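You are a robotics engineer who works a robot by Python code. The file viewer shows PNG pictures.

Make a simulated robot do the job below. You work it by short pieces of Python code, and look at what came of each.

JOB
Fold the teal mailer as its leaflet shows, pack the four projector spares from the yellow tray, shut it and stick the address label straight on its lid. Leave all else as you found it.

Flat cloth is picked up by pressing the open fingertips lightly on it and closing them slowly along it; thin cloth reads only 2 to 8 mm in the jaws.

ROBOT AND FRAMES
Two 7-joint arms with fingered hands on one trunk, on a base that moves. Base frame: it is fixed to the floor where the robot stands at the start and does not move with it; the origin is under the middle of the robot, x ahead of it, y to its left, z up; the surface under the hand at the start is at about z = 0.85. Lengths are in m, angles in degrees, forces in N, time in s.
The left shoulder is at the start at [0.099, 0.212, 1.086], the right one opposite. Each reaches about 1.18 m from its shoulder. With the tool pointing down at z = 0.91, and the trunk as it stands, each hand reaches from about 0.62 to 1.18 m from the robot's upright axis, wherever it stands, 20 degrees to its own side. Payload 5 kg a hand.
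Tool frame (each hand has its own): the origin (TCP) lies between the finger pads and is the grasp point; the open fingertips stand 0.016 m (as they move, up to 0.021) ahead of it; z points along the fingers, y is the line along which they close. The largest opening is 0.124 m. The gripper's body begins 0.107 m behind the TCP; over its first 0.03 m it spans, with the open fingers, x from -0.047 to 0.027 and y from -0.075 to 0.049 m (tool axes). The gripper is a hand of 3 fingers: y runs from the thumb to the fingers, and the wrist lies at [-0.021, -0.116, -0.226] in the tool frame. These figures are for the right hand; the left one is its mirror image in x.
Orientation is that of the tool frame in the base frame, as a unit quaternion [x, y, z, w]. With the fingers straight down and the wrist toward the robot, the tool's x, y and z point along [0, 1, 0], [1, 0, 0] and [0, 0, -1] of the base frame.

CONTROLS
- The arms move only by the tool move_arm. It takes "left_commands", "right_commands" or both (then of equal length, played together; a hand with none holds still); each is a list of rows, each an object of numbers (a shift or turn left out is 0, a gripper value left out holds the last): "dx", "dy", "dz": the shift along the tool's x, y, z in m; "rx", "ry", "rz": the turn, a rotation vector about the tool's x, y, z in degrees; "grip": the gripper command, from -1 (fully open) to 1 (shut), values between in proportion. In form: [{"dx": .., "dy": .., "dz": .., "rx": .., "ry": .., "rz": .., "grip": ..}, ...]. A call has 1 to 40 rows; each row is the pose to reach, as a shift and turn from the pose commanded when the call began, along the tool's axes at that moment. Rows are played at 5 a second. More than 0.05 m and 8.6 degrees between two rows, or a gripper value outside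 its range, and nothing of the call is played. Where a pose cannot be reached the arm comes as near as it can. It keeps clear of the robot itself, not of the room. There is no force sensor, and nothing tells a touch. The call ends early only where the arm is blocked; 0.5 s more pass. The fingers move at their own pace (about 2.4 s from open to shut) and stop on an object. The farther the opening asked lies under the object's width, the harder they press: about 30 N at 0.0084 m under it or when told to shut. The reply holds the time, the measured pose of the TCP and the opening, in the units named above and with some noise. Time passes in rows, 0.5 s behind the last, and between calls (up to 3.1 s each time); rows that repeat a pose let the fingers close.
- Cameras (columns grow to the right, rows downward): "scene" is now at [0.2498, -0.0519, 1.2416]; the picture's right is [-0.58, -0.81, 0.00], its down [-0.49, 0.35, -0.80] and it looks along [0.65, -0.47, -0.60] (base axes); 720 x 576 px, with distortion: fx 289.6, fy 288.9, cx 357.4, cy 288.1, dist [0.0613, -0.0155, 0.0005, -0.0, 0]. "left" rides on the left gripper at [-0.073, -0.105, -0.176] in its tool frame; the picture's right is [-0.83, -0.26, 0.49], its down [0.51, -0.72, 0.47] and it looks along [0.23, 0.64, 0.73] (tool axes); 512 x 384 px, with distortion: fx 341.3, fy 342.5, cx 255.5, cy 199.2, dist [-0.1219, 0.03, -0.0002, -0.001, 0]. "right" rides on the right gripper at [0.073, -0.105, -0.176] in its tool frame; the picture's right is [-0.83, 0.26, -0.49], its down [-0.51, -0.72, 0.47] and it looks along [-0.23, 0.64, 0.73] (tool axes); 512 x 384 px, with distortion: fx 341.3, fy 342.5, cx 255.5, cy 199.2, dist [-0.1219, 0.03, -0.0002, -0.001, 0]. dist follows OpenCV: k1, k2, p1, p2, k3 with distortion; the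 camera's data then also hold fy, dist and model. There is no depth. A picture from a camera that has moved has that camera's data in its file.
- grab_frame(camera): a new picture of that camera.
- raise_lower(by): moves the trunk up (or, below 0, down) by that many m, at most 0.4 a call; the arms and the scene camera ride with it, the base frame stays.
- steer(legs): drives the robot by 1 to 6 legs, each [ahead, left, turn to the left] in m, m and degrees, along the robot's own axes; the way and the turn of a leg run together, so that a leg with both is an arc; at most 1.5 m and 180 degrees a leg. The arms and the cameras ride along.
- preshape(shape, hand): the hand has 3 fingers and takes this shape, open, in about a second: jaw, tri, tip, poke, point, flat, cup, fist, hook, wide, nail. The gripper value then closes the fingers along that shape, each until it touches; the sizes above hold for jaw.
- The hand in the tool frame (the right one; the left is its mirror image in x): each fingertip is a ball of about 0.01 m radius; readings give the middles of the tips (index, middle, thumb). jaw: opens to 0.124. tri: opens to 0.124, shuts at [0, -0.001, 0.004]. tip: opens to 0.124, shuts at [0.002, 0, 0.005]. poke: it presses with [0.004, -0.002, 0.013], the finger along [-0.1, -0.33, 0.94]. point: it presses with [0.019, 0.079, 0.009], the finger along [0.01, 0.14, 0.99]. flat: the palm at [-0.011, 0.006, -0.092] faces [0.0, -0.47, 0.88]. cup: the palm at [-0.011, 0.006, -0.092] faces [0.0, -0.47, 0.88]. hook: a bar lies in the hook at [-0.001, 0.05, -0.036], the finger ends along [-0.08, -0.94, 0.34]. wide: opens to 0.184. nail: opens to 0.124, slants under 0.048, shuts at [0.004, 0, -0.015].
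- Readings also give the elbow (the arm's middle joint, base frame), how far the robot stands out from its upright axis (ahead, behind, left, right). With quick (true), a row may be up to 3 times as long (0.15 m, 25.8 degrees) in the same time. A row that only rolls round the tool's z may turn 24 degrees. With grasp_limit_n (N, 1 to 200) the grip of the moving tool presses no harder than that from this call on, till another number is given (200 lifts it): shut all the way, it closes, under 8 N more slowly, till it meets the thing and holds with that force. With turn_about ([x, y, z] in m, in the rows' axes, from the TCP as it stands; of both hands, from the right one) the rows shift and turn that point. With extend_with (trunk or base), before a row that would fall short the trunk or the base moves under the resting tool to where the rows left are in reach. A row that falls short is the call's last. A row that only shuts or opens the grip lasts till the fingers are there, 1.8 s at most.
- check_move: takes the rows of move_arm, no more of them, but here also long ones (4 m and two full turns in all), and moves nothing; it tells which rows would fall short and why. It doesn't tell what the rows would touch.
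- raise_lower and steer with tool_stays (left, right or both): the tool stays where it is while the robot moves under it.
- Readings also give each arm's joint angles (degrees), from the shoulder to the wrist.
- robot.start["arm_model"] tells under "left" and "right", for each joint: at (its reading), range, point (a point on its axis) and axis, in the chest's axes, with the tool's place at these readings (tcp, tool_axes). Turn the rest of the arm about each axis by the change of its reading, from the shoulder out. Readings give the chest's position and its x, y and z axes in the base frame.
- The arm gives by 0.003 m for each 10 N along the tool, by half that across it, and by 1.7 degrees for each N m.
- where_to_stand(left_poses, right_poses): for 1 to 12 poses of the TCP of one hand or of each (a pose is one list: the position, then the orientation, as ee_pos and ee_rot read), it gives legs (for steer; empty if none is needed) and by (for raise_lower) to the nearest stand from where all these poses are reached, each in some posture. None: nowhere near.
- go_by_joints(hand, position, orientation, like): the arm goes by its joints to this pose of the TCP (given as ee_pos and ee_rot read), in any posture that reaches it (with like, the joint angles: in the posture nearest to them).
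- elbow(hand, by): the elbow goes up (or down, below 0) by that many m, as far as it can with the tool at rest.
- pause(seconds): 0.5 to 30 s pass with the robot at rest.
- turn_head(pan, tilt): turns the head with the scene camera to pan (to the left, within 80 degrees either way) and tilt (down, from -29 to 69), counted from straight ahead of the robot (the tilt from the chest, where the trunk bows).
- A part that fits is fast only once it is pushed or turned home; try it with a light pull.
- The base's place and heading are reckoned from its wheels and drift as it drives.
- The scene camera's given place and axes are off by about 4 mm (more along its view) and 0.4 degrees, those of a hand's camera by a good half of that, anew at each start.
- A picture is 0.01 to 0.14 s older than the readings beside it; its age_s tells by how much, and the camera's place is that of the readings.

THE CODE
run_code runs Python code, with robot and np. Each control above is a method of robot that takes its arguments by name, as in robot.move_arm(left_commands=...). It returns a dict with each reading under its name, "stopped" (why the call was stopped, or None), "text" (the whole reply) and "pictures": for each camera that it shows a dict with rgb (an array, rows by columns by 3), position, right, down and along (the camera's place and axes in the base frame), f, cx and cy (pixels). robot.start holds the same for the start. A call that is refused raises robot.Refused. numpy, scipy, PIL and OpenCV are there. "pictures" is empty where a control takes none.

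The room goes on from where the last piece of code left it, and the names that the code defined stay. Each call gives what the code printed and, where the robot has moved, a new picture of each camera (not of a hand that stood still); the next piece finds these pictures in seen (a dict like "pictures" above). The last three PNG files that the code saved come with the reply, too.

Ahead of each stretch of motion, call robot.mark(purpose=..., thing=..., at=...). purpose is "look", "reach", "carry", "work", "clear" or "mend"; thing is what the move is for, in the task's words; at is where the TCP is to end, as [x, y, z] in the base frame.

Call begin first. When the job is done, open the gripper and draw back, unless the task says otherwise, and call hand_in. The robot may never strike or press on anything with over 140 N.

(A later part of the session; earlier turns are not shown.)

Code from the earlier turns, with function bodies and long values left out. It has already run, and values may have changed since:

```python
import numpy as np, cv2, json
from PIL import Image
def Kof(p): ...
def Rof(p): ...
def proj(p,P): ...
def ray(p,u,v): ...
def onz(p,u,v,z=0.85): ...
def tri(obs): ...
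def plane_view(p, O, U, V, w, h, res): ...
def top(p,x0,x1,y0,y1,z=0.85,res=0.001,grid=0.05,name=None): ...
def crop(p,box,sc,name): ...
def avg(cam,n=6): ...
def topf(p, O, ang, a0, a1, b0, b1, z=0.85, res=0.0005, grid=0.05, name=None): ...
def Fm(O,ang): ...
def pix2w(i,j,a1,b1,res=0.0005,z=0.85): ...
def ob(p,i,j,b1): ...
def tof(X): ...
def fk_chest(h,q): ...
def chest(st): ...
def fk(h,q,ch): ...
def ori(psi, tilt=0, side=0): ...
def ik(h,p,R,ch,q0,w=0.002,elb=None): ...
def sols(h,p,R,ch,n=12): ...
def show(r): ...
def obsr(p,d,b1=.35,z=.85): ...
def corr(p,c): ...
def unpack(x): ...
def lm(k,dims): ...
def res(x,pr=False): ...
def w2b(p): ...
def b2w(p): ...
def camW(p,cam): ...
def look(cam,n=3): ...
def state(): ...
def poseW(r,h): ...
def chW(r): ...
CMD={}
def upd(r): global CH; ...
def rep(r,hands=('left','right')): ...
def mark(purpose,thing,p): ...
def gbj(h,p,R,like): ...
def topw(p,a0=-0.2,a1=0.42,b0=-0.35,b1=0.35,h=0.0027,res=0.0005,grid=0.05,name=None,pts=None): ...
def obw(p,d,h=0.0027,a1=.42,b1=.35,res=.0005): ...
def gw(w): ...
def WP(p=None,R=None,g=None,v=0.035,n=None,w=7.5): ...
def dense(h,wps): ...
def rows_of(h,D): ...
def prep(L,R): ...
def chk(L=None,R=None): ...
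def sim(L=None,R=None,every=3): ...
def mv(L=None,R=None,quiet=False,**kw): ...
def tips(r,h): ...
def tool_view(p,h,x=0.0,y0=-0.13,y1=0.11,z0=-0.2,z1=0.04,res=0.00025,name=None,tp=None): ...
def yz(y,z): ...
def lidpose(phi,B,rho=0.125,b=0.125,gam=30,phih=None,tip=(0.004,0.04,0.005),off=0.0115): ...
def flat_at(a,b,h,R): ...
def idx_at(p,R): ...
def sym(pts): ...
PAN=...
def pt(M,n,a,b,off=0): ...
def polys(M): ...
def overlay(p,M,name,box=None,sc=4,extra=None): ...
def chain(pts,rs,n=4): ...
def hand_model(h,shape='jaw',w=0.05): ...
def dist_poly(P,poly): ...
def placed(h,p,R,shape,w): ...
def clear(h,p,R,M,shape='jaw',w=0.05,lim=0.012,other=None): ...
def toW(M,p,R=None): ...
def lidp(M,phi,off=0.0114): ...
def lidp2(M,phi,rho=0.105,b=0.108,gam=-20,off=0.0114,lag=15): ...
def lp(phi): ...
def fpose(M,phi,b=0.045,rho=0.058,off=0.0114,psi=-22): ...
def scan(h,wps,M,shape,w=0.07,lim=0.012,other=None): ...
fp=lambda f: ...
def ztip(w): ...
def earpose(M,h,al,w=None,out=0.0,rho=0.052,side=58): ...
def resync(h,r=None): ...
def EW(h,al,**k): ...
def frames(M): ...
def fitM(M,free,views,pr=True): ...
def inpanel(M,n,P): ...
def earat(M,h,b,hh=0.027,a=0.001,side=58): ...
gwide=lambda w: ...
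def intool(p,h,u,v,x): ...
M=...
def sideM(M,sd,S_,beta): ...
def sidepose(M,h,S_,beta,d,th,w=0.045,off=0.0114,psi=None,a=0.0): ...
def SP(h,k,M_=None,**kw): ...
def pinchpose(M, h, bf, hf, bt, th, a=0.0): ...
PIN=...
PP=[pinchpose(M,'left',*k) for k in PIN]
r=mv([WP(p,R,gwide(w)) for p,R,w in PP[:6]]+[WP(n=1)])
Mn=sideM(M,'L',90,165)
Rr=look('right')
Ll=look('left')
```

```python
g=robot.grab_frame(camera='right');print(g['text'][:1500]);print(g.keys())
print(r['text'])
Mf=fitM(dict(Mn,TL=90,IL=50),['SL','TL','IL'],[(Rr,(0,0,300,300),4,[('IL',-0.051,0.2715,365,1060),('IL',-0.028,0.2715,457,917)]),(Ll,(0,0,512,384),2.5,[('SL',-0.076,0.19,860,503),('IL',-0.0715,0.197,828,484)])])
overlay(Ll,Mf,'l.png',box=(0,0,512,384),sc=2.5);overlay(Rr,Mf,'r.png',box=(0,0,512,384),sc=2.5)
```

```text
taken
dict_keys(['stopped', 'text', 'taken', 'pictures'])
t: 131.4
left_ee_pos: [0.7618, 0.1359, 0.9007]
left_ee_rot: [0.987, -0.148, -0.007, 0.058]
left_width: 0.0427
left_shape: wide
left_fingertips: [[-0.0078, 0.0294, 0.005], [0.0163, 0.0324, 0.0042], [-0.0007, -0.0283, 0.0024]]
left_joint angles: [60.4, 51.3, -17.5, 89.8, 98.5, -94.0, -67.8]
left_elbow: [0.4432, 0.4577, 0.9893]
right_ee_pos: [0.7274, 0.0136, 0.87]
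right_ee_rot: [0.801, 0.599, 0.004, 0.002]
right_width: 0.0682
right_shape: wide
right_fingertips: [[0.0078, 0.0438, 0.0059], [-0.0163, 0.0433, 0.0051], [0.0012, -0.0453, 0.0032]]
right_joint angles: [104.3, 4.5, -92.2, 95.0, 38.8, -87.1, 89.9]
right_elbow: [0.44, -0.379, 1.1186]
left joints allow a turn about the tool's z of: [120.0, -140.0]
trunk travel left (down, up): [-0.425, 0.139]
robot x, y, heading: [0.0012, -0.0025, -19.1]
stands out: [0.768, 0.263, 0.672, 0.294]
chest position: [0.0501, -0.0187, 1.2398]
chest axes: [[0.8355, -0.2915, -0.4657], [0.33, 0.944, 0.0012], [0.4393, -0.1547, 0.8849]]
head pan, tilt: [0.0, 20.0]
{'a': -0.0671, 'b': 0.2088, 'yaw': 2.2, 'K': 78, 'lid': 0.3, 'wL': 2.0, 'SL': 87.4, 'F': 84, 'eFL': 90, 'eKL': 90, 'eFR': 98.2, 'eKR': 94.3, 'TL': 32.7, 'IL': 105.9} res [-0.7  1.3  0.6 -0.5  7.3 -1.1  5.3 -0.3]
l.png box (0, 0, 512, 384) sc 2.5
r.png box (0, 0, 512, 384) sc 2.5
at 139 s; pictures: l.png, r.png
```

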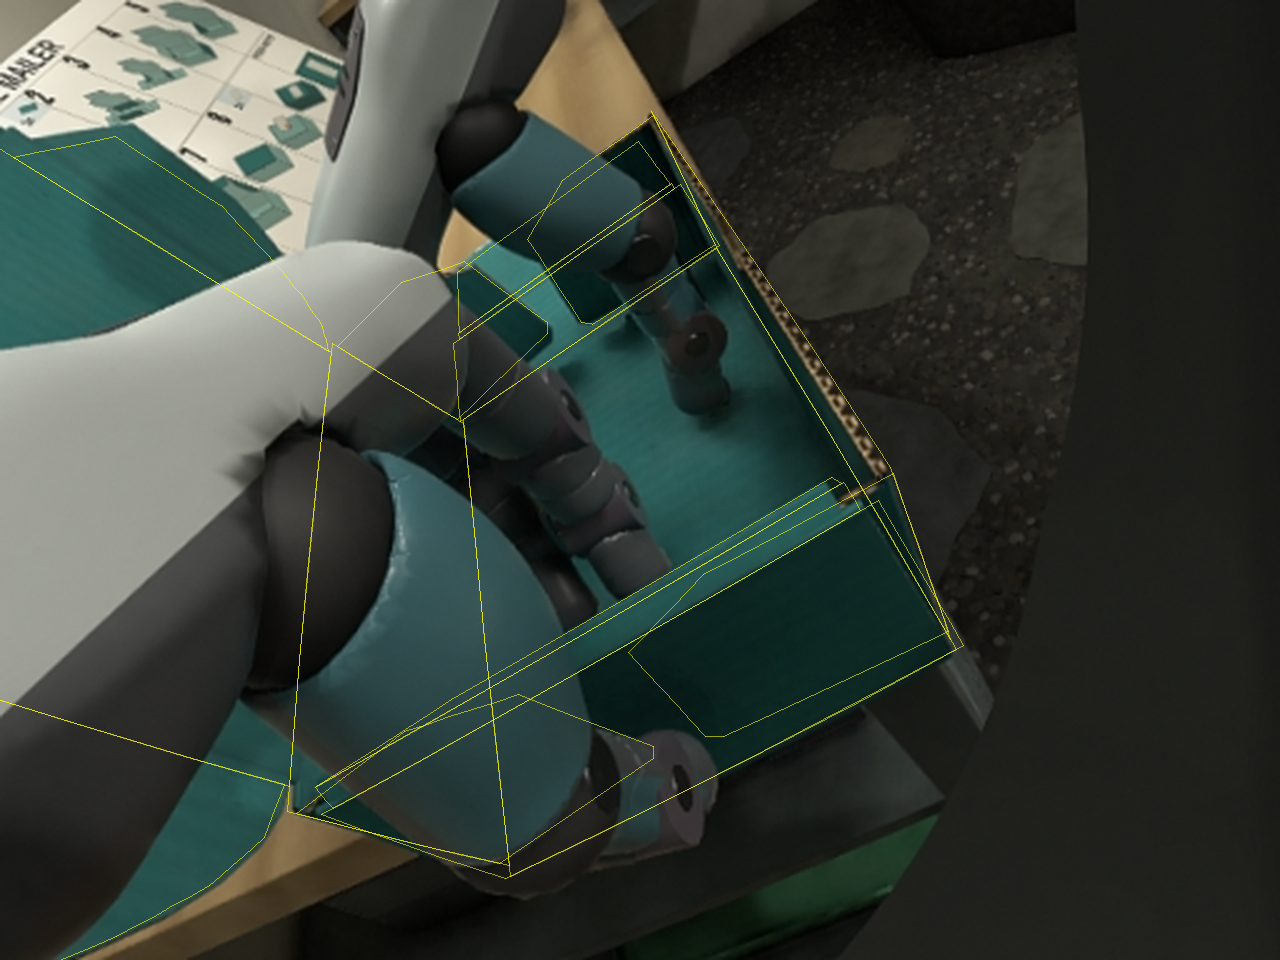

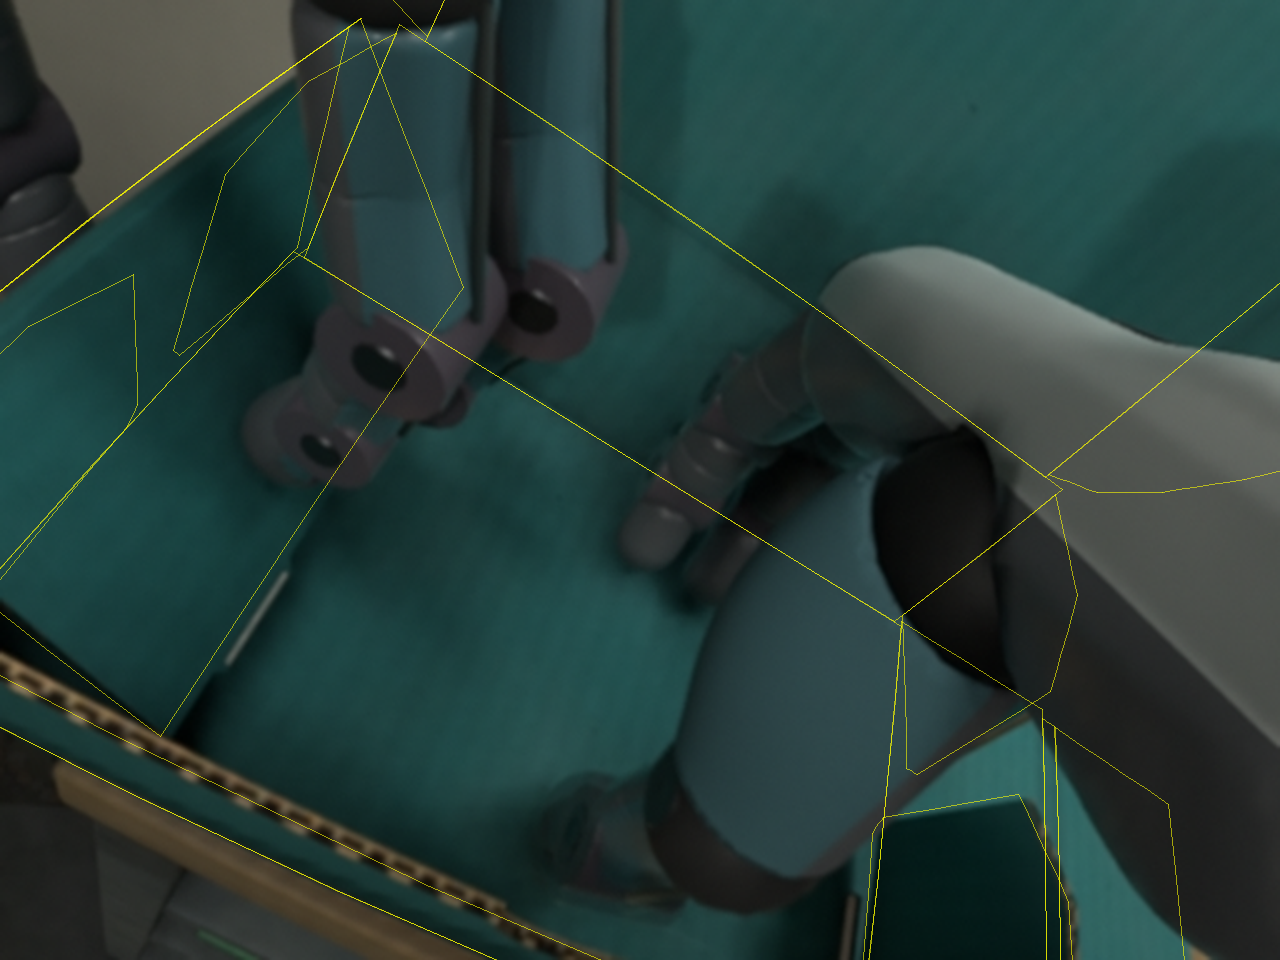

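```python
L2=look('left');R2=look('right')
print({k:(np.round(v,4) if k!='rgb' else None) for k,v in L2.items() if k in('position','right','down','along')})
print({k:(np.round(v,4) if k!='rgb' else None) for k,v in Ll.items() if k in('position','right','down','along')})
p,R=CMD['left'];print('cmd cam',p+R@[-0.073,-0.105,-0.176]); p,R=poseW(r,'left');print('meas cam',p+R@[-0.073,-0.105,-0.176])
overlay(L2,None,'l.png',box=(0,0,512,384),sc=2.5);overlay(R2,None,'r.png',box=(0,0,512,384),sc=2.5)
```

```text
{'position': array([-0.1512,  0.4371,  0.2101]), 'right': array([-0.8373,  0.1754, -0.5179]), 'down': array([ 0.483 ,  0.6815, -0.5499]), 'along': array([ 0.2565, -0.7105, -0.6553])}
{'position': array([-0.1512,  0.4371,  0.2102]), 'right': array([-0.8371,  0.1752, -0.5184]), 'down': array([ 0.4832,  0.6811, -0.55  ]), 'along': array([ 0.2567, -0.711 , -0.6548])}
cmd cam [-0.1525  0.4388  0.2081]
meas cam [-0.153   0.4365  0.213 ]
l.png box (0, 0, 512, 384) sc 2.5
r.png box (0, 0, 512, 384) sc 2.5
at 144 s; pictures: l.png, r.png
```

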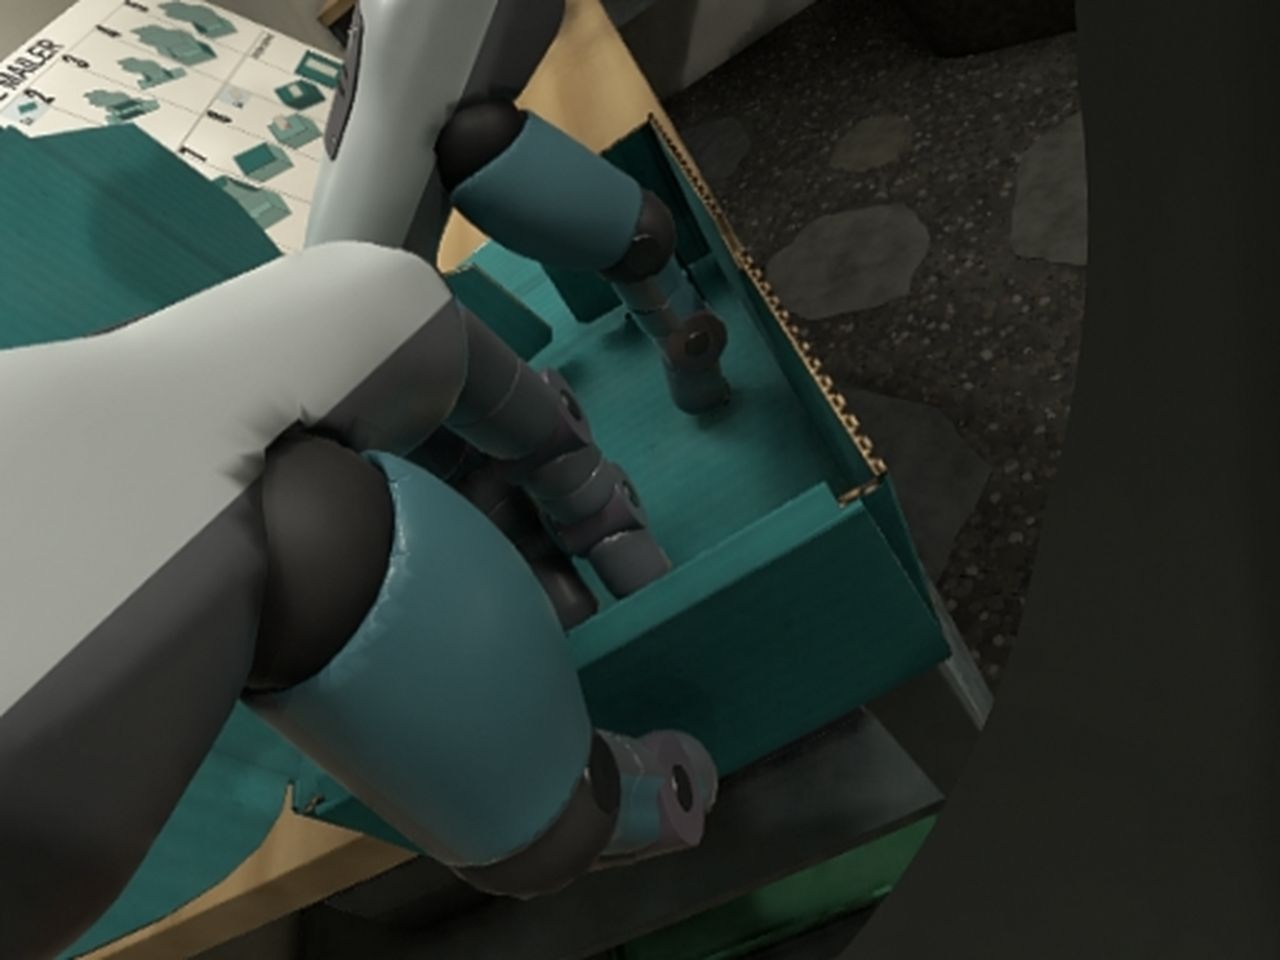

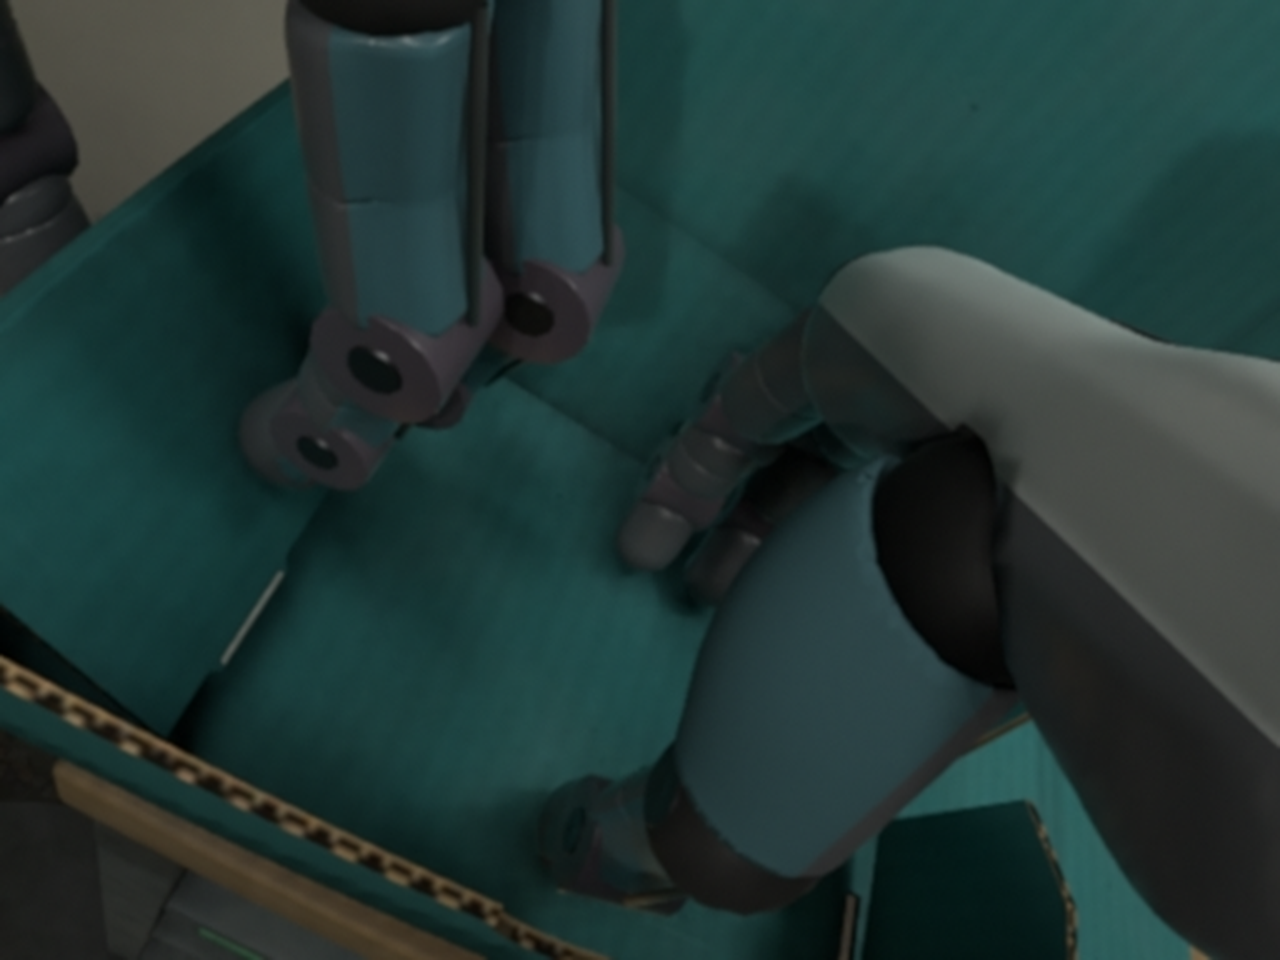

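```python
r=mv([WP(g=1.0),WP(n=4)],grasp_limit_n=200)
print(r['left_fingertips'])
Rr=look('right',1)
overlay(Rr,None,'r.png',box=(0,0,512,384),sc=2.5)
```

```text
t 152.3 stopped None
  left [-0.0744  0.3152  0.0493] err mm [ 0.4 -3.6  5.3] deg [-0.7 -0.2 -0.3] w 0.0427 q [60, 51, -18, 90, 98, -94, -68] elb [-0.48  0.52  0.14]
  right [-0.0678  0.187   0.0199] err mm [0.4 0.3 7.4] deg [ 0.6  0.  -0.1] w 0.0638 q [104, 5, -92, 95, 39, -87, 90] elb [-0.21 -0.28  0.27]
[[-0.0078, 0.0294, 0.005], [0.0163, 0.0324, 0.0042], [-0.0007, -0.0283, 0.0024]]
r.png box (0, 0, 512, 384) sc 2.5
at 154 s; pictures: scene, r.png
```

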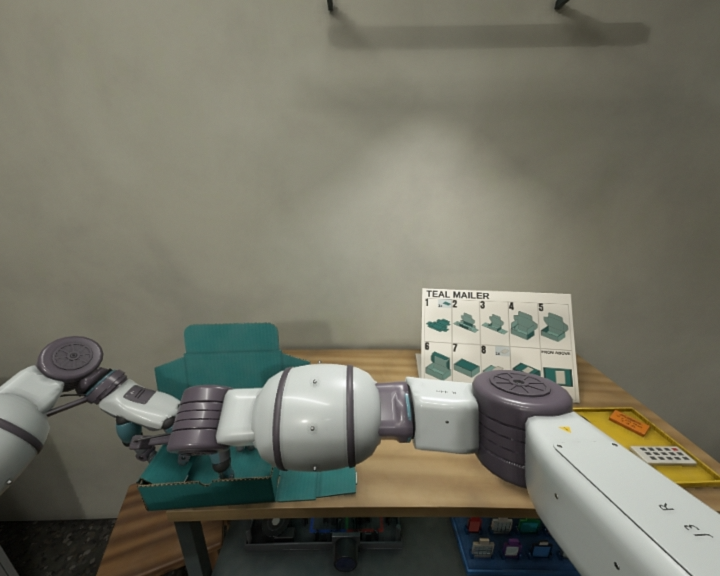

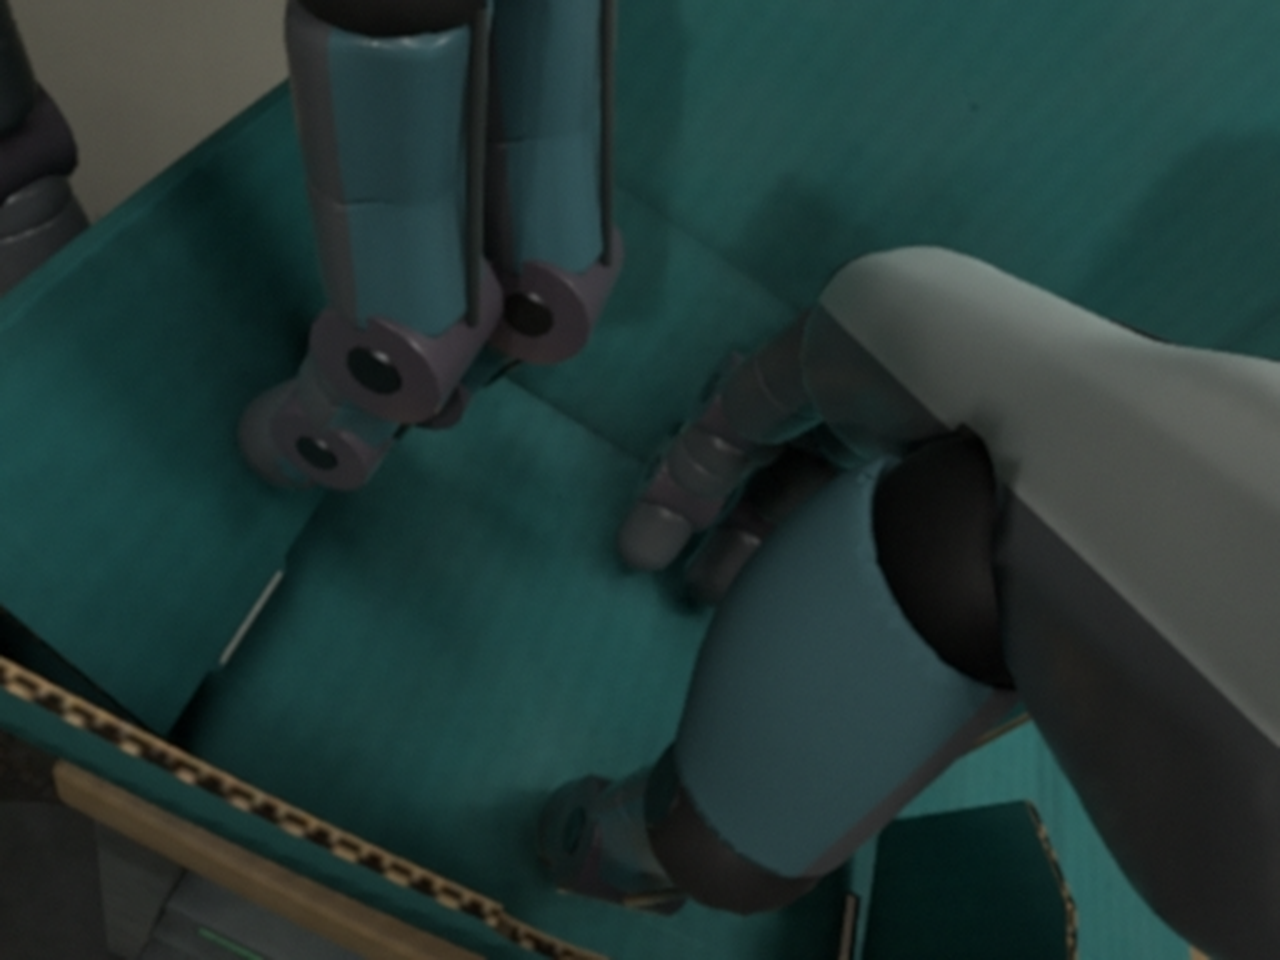

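```python
def wrench(M,h,phi,hm,th,bt=0.1285,w=0.043,am=0.0):
    sg=1 if h=='left' else -1
    R=ori(-sg*(90-phi),th);t=R@[0,-w/2-0.01,0.004];m=R@[sg*0.016,w/2+0.01,0.005]
    p=np.array([am-(t[0]+m[0])/2,sg*bt-t[1],hm-m[2]])
    return toW(M,p,R),(p+m).round(4),(p+t).round(4)
WK=[(7,0.046,6),(14,0.043,5),(21,0.040,4),(28,0.038,3),(34,0.036,2),(39,0.035,1),(44,0.034,0),(48,0.034,0),(51,0.034,0)]
for k in WK:
    (p,R),m,t=wrench(M,'left',*k);print(k,p.round(4),m,t,clear('left',p,R,sideM(M,'L',90,180),'wide',0.043,0.003,placed('right',*CMD['right'],'wide',0.068)))
chk([WP(*wrench(M,'left',*k)[0]) for k in WK])
```

```text
(7, 0.046, 6) [-0.0788  0.3062  0.0477] [0.0118 0.0682 0.046 ] [-0.0118  0.1285  0.0404] [('thumb', 'SL', 1)]
(14, 0.043, 5) [-0.0787  0.3068  0.0452] [0.0154 0.0714 0.043 ] [-0.0154  0.1285  0.0385] [('thumb', 'SL', 1)]
(21, 0.04, 4) [-0.0785  0.3079  0.0428] [0.0187 0.0755 0.04  ] [-0.0187  0.1285  0.0366] [('thumb', 'SL', 1)]
(28, 0.038, 3) [-0.0781  0.3094  0.0413] [0.0218 0.0804 0.038 ] [-0.0218  0.1285  0.0357] [('thumb', 'SL', 1)]
(34, 0.036, 2) [-0.0778  0.311   0.0399] [0.0242 0.0852 0.036 ] [-0.0242  0.1285  0.0348] [('thumb', 'SL', 1)]
(39, 0.035, 1) [-0.0774  0.3126  0.0394] [0.026  0.0896 0.035 ] [-0.026   0.1285  0.0349] [('thumb', 'SL', 1)]
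(44, 0.034, 0) [-0.0769  0.3143  0.039 ] [0.0276 0.0943 0.034 ] [-0.0276  0.1285  0.035 ] [('thumb', 'SL', 1)]
(48, 0.034, 0) [-0.0766  0.3159  0.039 ] [0.0288 0.0982 0.034 ] [-0.0288  0.1285  0.035 ] [('middle', 'IL', 0), ('thumb', 'SL', 1)]
(51, 0.034, 0) [-0.0763  0.3172  0.039 ] [0.0295 0.1013 0.034 ] [-0.0295  0.1285  0.035 ] [('middle', 'eKL', 0), ('middle', 'IL', -3), ('thumb', 'SL', 1)]
9 rows: every row is in reach
left fingertips at the last pose, as now bent (base frame): [[0.772, 0.11, 0.885], [0.793, 0.122, 0.885], [0.745, 0.162, 0.886]]
at 156 s; pictures: scene
```

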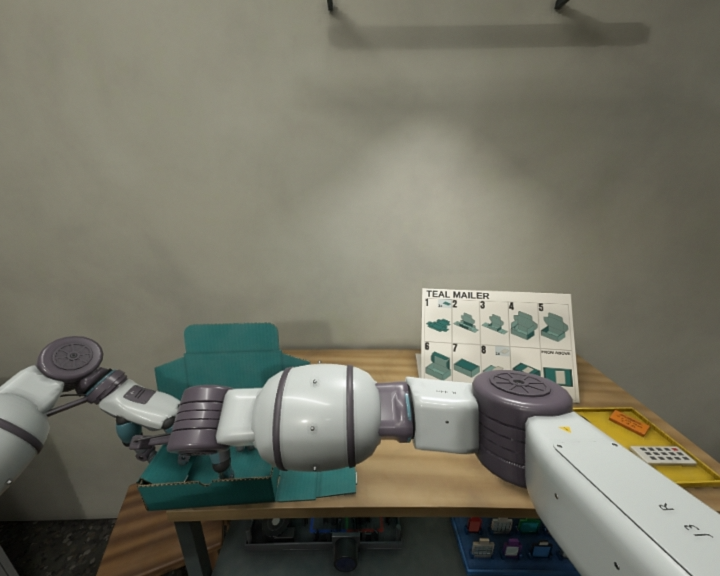

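```python
WK=[(7,0.045,6,0.133),(14,0.042,5,0.1325),(21,0.040,4,0.132),(28,0.038,3,0.131),(34,0.036,2,0.1305),(39,0.035,1,0.130),(44,0.034,0,0.130),(48,0.034,0,0.130),(51,0.034,0,0.130)]
WW=[WP(*wrench(M,'left',*k)[0],g=gwide(0.043)) for k in WK]
mark('work','left inner side wall',WW[5]['p'])
r=mv(WW[:6])
print(r['left_fingertips']);print(tips(r,'left')-[M['a'],M['b'],0])
Mn=dict(M,SL=90,TL=90,IL=78)
Rr=look('right',1);Ll=look('left',1)
overlay(Rr,Mn,'r.png',box=(0,0,300,300),sc=4);overlay(Ll,Mn,'l.png',box=(0,0,512,384),sc=2.5)
```

```text
t 159.0 stopped None
  left [-0.0789  0.3109  0.0443] err mm [-1.4 -3.1  4.9] deg [-0.3 -0.5 -1.4] w 0.0475 q [49, 57, -13, 106, 80, -74, -28] elb [-0.55  0.55  0.14]
  right [-0.0677  0.1876  0.0199] err mm [0.6 0.8 7.4] deg [ 0.6  0.1 -0.2] w 0.0643 q [104, 5, -92, 95, 39, -87, 90] elb [-0.21 -0.28  0.27]
[[-0.0082, 0.0273, 0.0034], [0.0137, 0.0388, 0.0054], [0.0032, -0.0341, 0.0026]]
[[-0.0005  0.0759  0.0416]
 [ 0.0237  0.081   0.04  ]
 [-0.0311  0.1303  0.0408]]
r.png box (0, 0, 300, 300) sc 4
l.png box (0, 0, 512, 384) sc 2.5
at 159 s; pictures: scene, left, r.png, l.png
```

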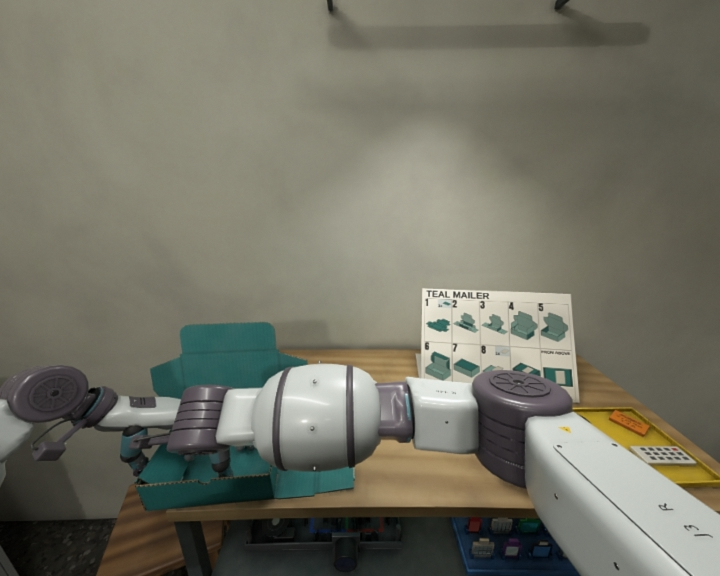

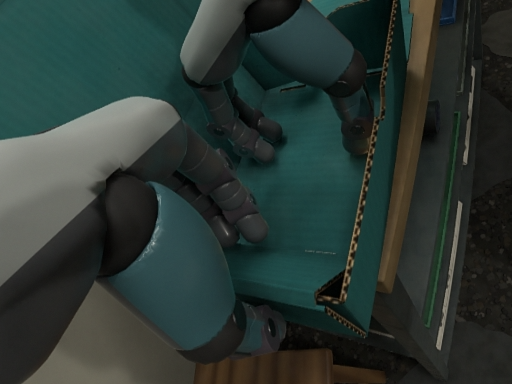

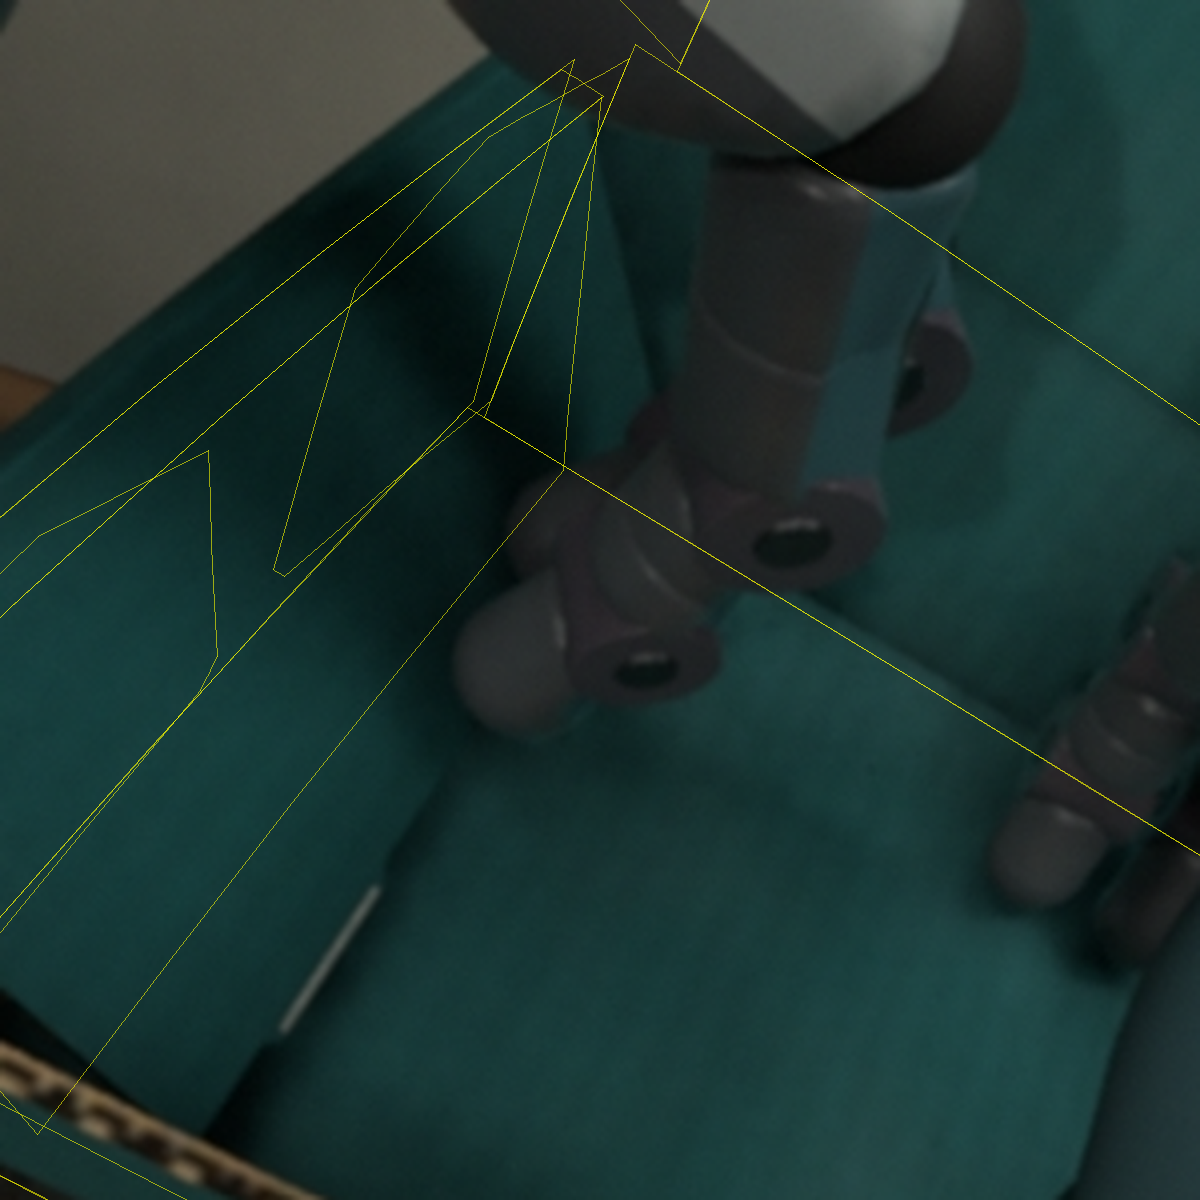

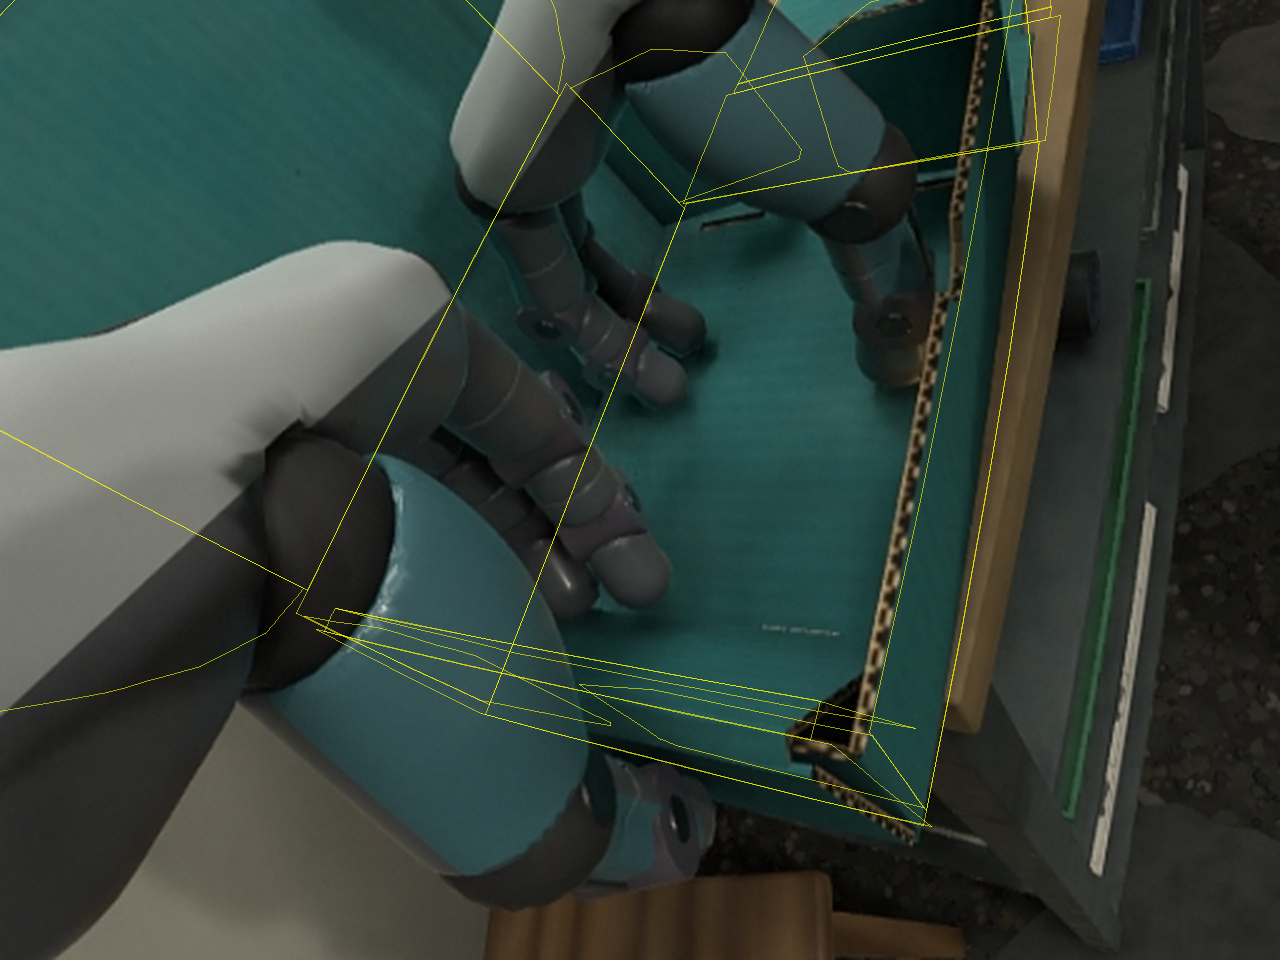

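```python
Ll=look('left',4);S=look('scene',4);Rr=look('right',3)
def enh(p,box,sc,name,gain=2.0):
    im=np.clip((p['rgb'].astype(float)/255*gain),0,1)**0.8*255
    im=Image.fromarray(im.astype(np.uint8)).crop(box);im.resize((int(im.width*sc),int(im.height*sc)),Image.BICUBIC).save(name)
enh(Ll,(220,220,400,360),7,'l.png');enh(S,(125,420,245,520),10,'s.png');enh(Rr,(0,0,260,320),4,'r.png',2.5)
```

```text
at 159 s; pictures: l.png, s.png, r.png
```

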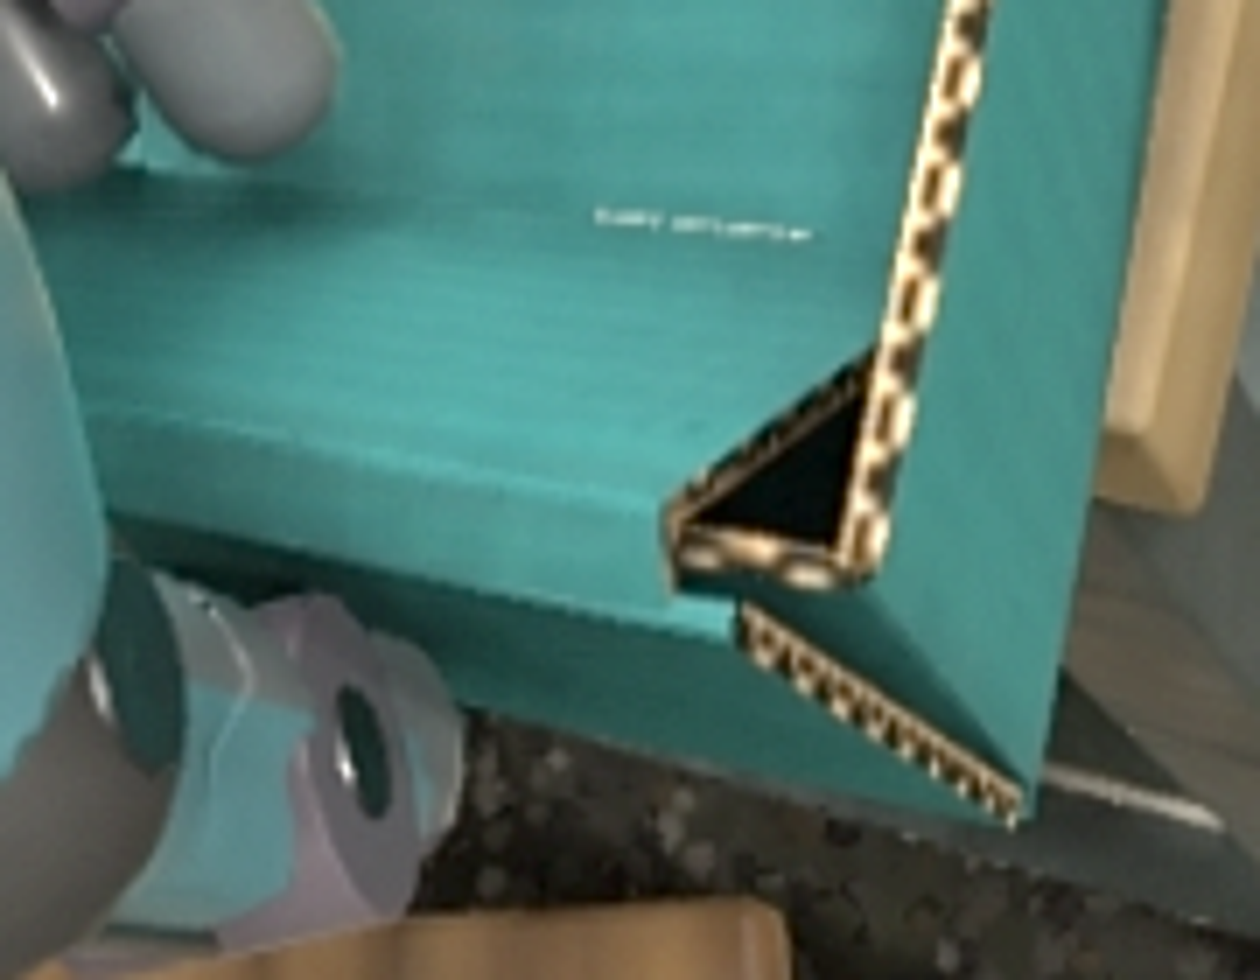

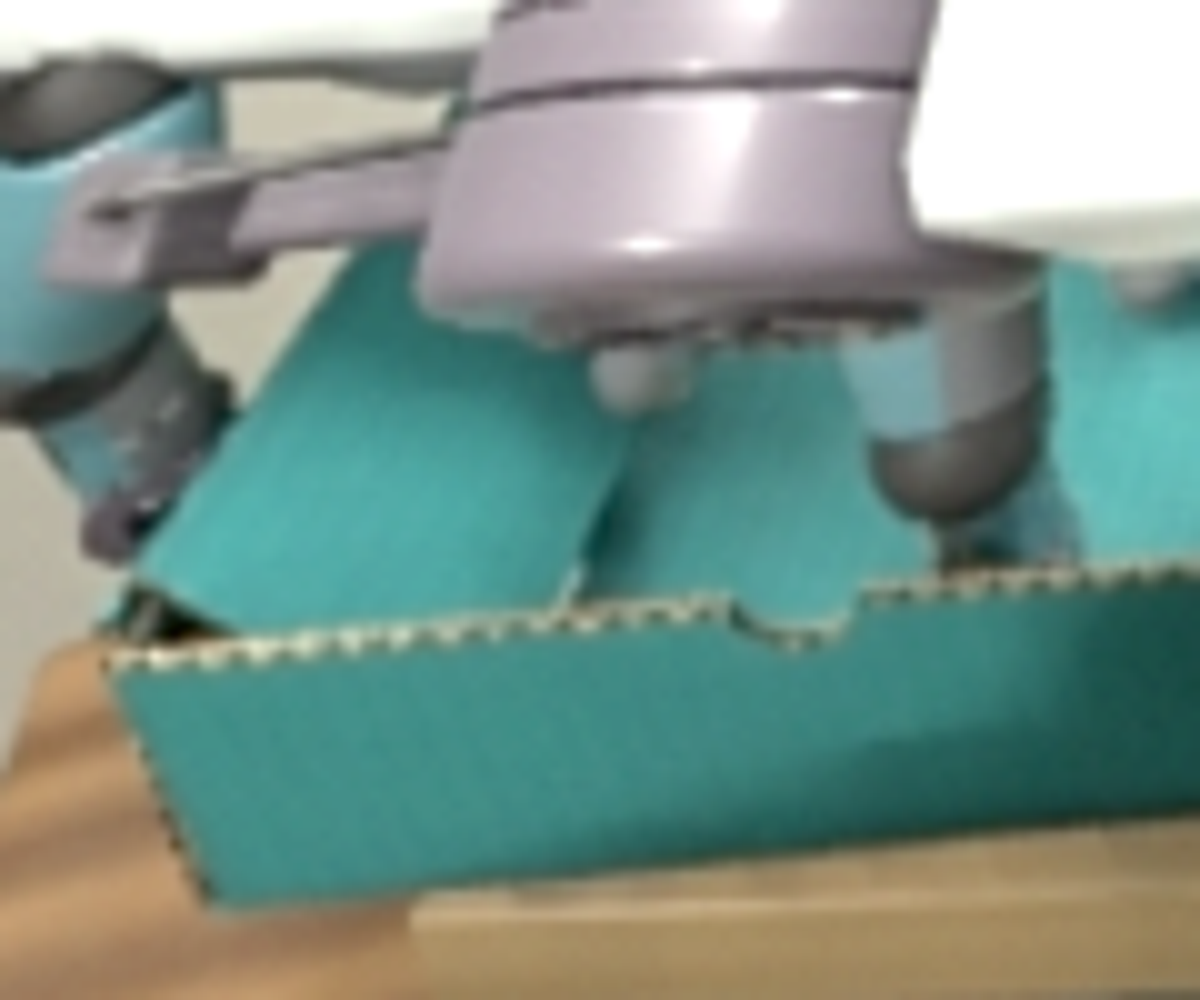

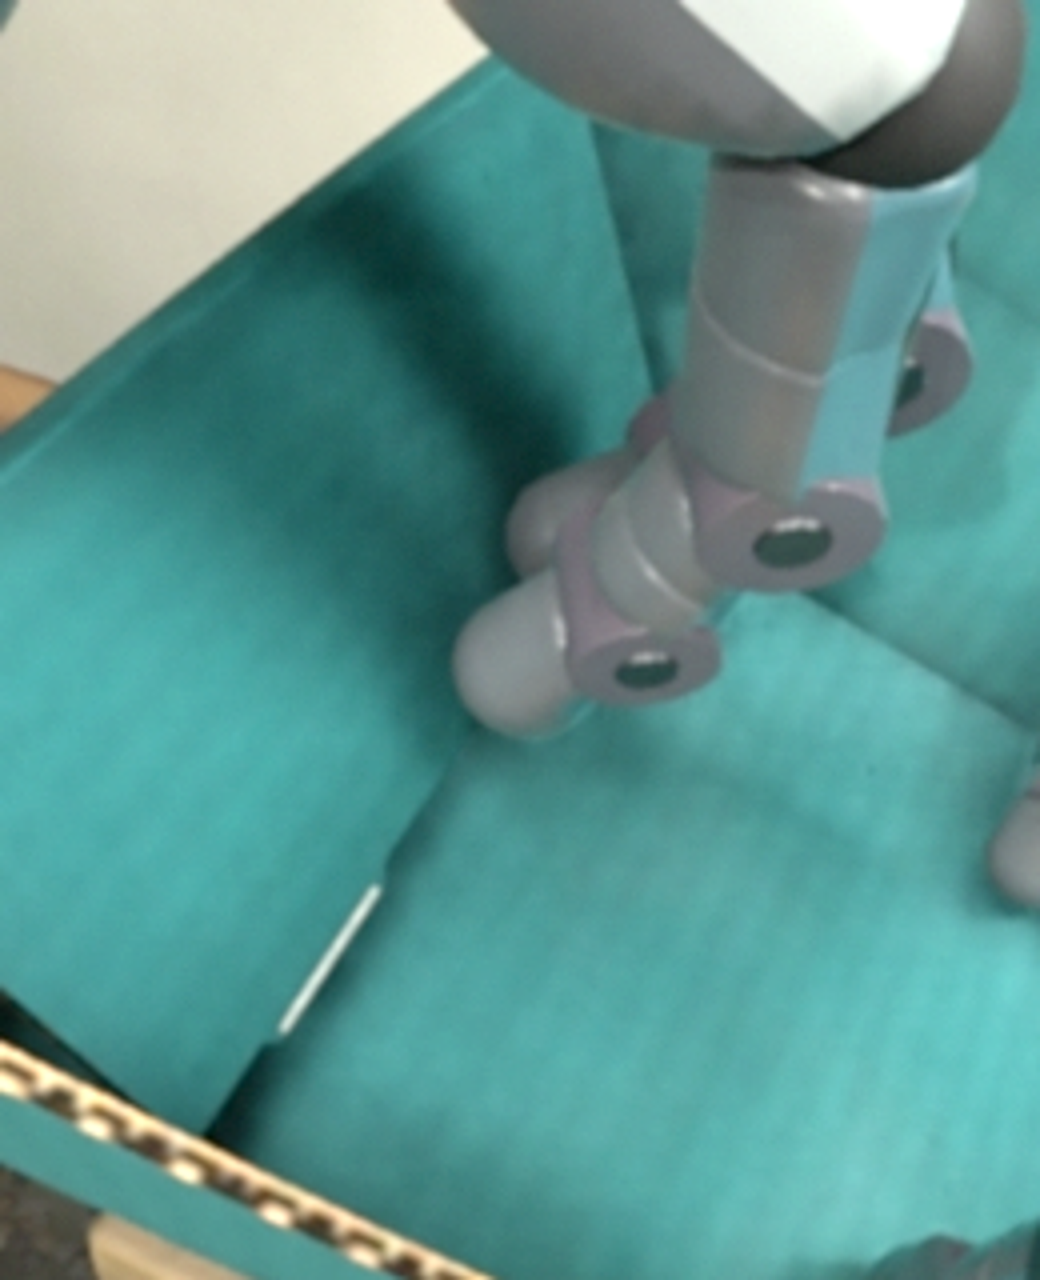

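```python
Mf=fitM(dict(Mn,TL=85,IL=63),['a','b','yaw','SL','IL','F'],[(Rr,(0,0,260,320),4,[('IL',-0.051,0.2715,283,1030),('IL',-0.028,0.2715,377,887)]),(Ll,(220,220,400,360),7,[('SL',-0.076,0.19,745,615),('SL',-0.076,0.1165,1025,815),('IL',-0.0715,0.197,672,515),('F',-0.1465,0.113,860,565),('IL',-0.051,0.2715,810,236),('IL',-0.028,0.2715,597,215)]),(S,(125,420,245,520),10,[('F',-0.1465,0.113,110,660),('F',-0.074,0.113,215,905)]),(Ll,(0,0,512,384),2.5,[('base',0.074,-0.113,668,225)])])
w1=[WP(*wrench(M,'left',39,0.028,0,0.131)[0]),WP(*wrench(M,'left',39,0.022,0,0.131)[0])]
mark('work','left inner side wall',w1[-1]['p'])
r=mv(w1+[WP(g=1.0),WP(n=4)])
print(r['left_fingertips']);print(tips(r,'left')-[M['a'],M['b'],0])
Rr=look('right',1);Ll=look('left',1)
enh(Rr,(0,0,260,320),4,'r.png',2.5);enh(Ll,(180,160,420,360),5,'l.png')
```

```text
{'a': -0.0613, 'b': 0.215, 'yaw': 3.7, 'K': 78, 'lid': 0.3, 'wL': 2.0, 'SL': 88.1, 'F': 82.6, 'eFL': 90, 'eKL': 90, 'eFR': 98.2, 'eKR': 94.3, 'TL': 85, 'IL': 63.7} res [ 0.3  2.7 -0.2  3.  -3.6  3.  -0.2 -0.2  0.3 -0.7  0.2  0.4  0.8  0.5 -0.3  0.2  0.4 -0.9  2.4 -2.2 -2.3  0. ]
t 160.5 stopped None
  left [-0.0773  0.3103  0.0366] err mm [ 0.1 -4.7  9.6] deg [-0.6 -1.5 -1.4] w 0.0483 q [48, 57, -13, 106, 80, -73, -29] elb [-0.55  0.54  0.14]
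  right [-0.0685  0.1871  0.0199] err mm [-0.2  0.4  7.4] deg [ 0.6  0.1 -0.2] w 0.0644 q [104, 4, -92, 95, 39, -87, 90] elb [-0.21 -0.28  0.27]
[[-0.0076, 0.0263, 0.0038], [0.0145, 0.0415, 0.0042], [0.0026, -0.033, 0.004]]
[[ 0.0009  0.0764  0.0334]
 [ 0.0276  0.0789  0.0336]
 [-0.0292  0.1285  0.0318]]
at 161 s; pictures: scene, left, r.png, l.png
```

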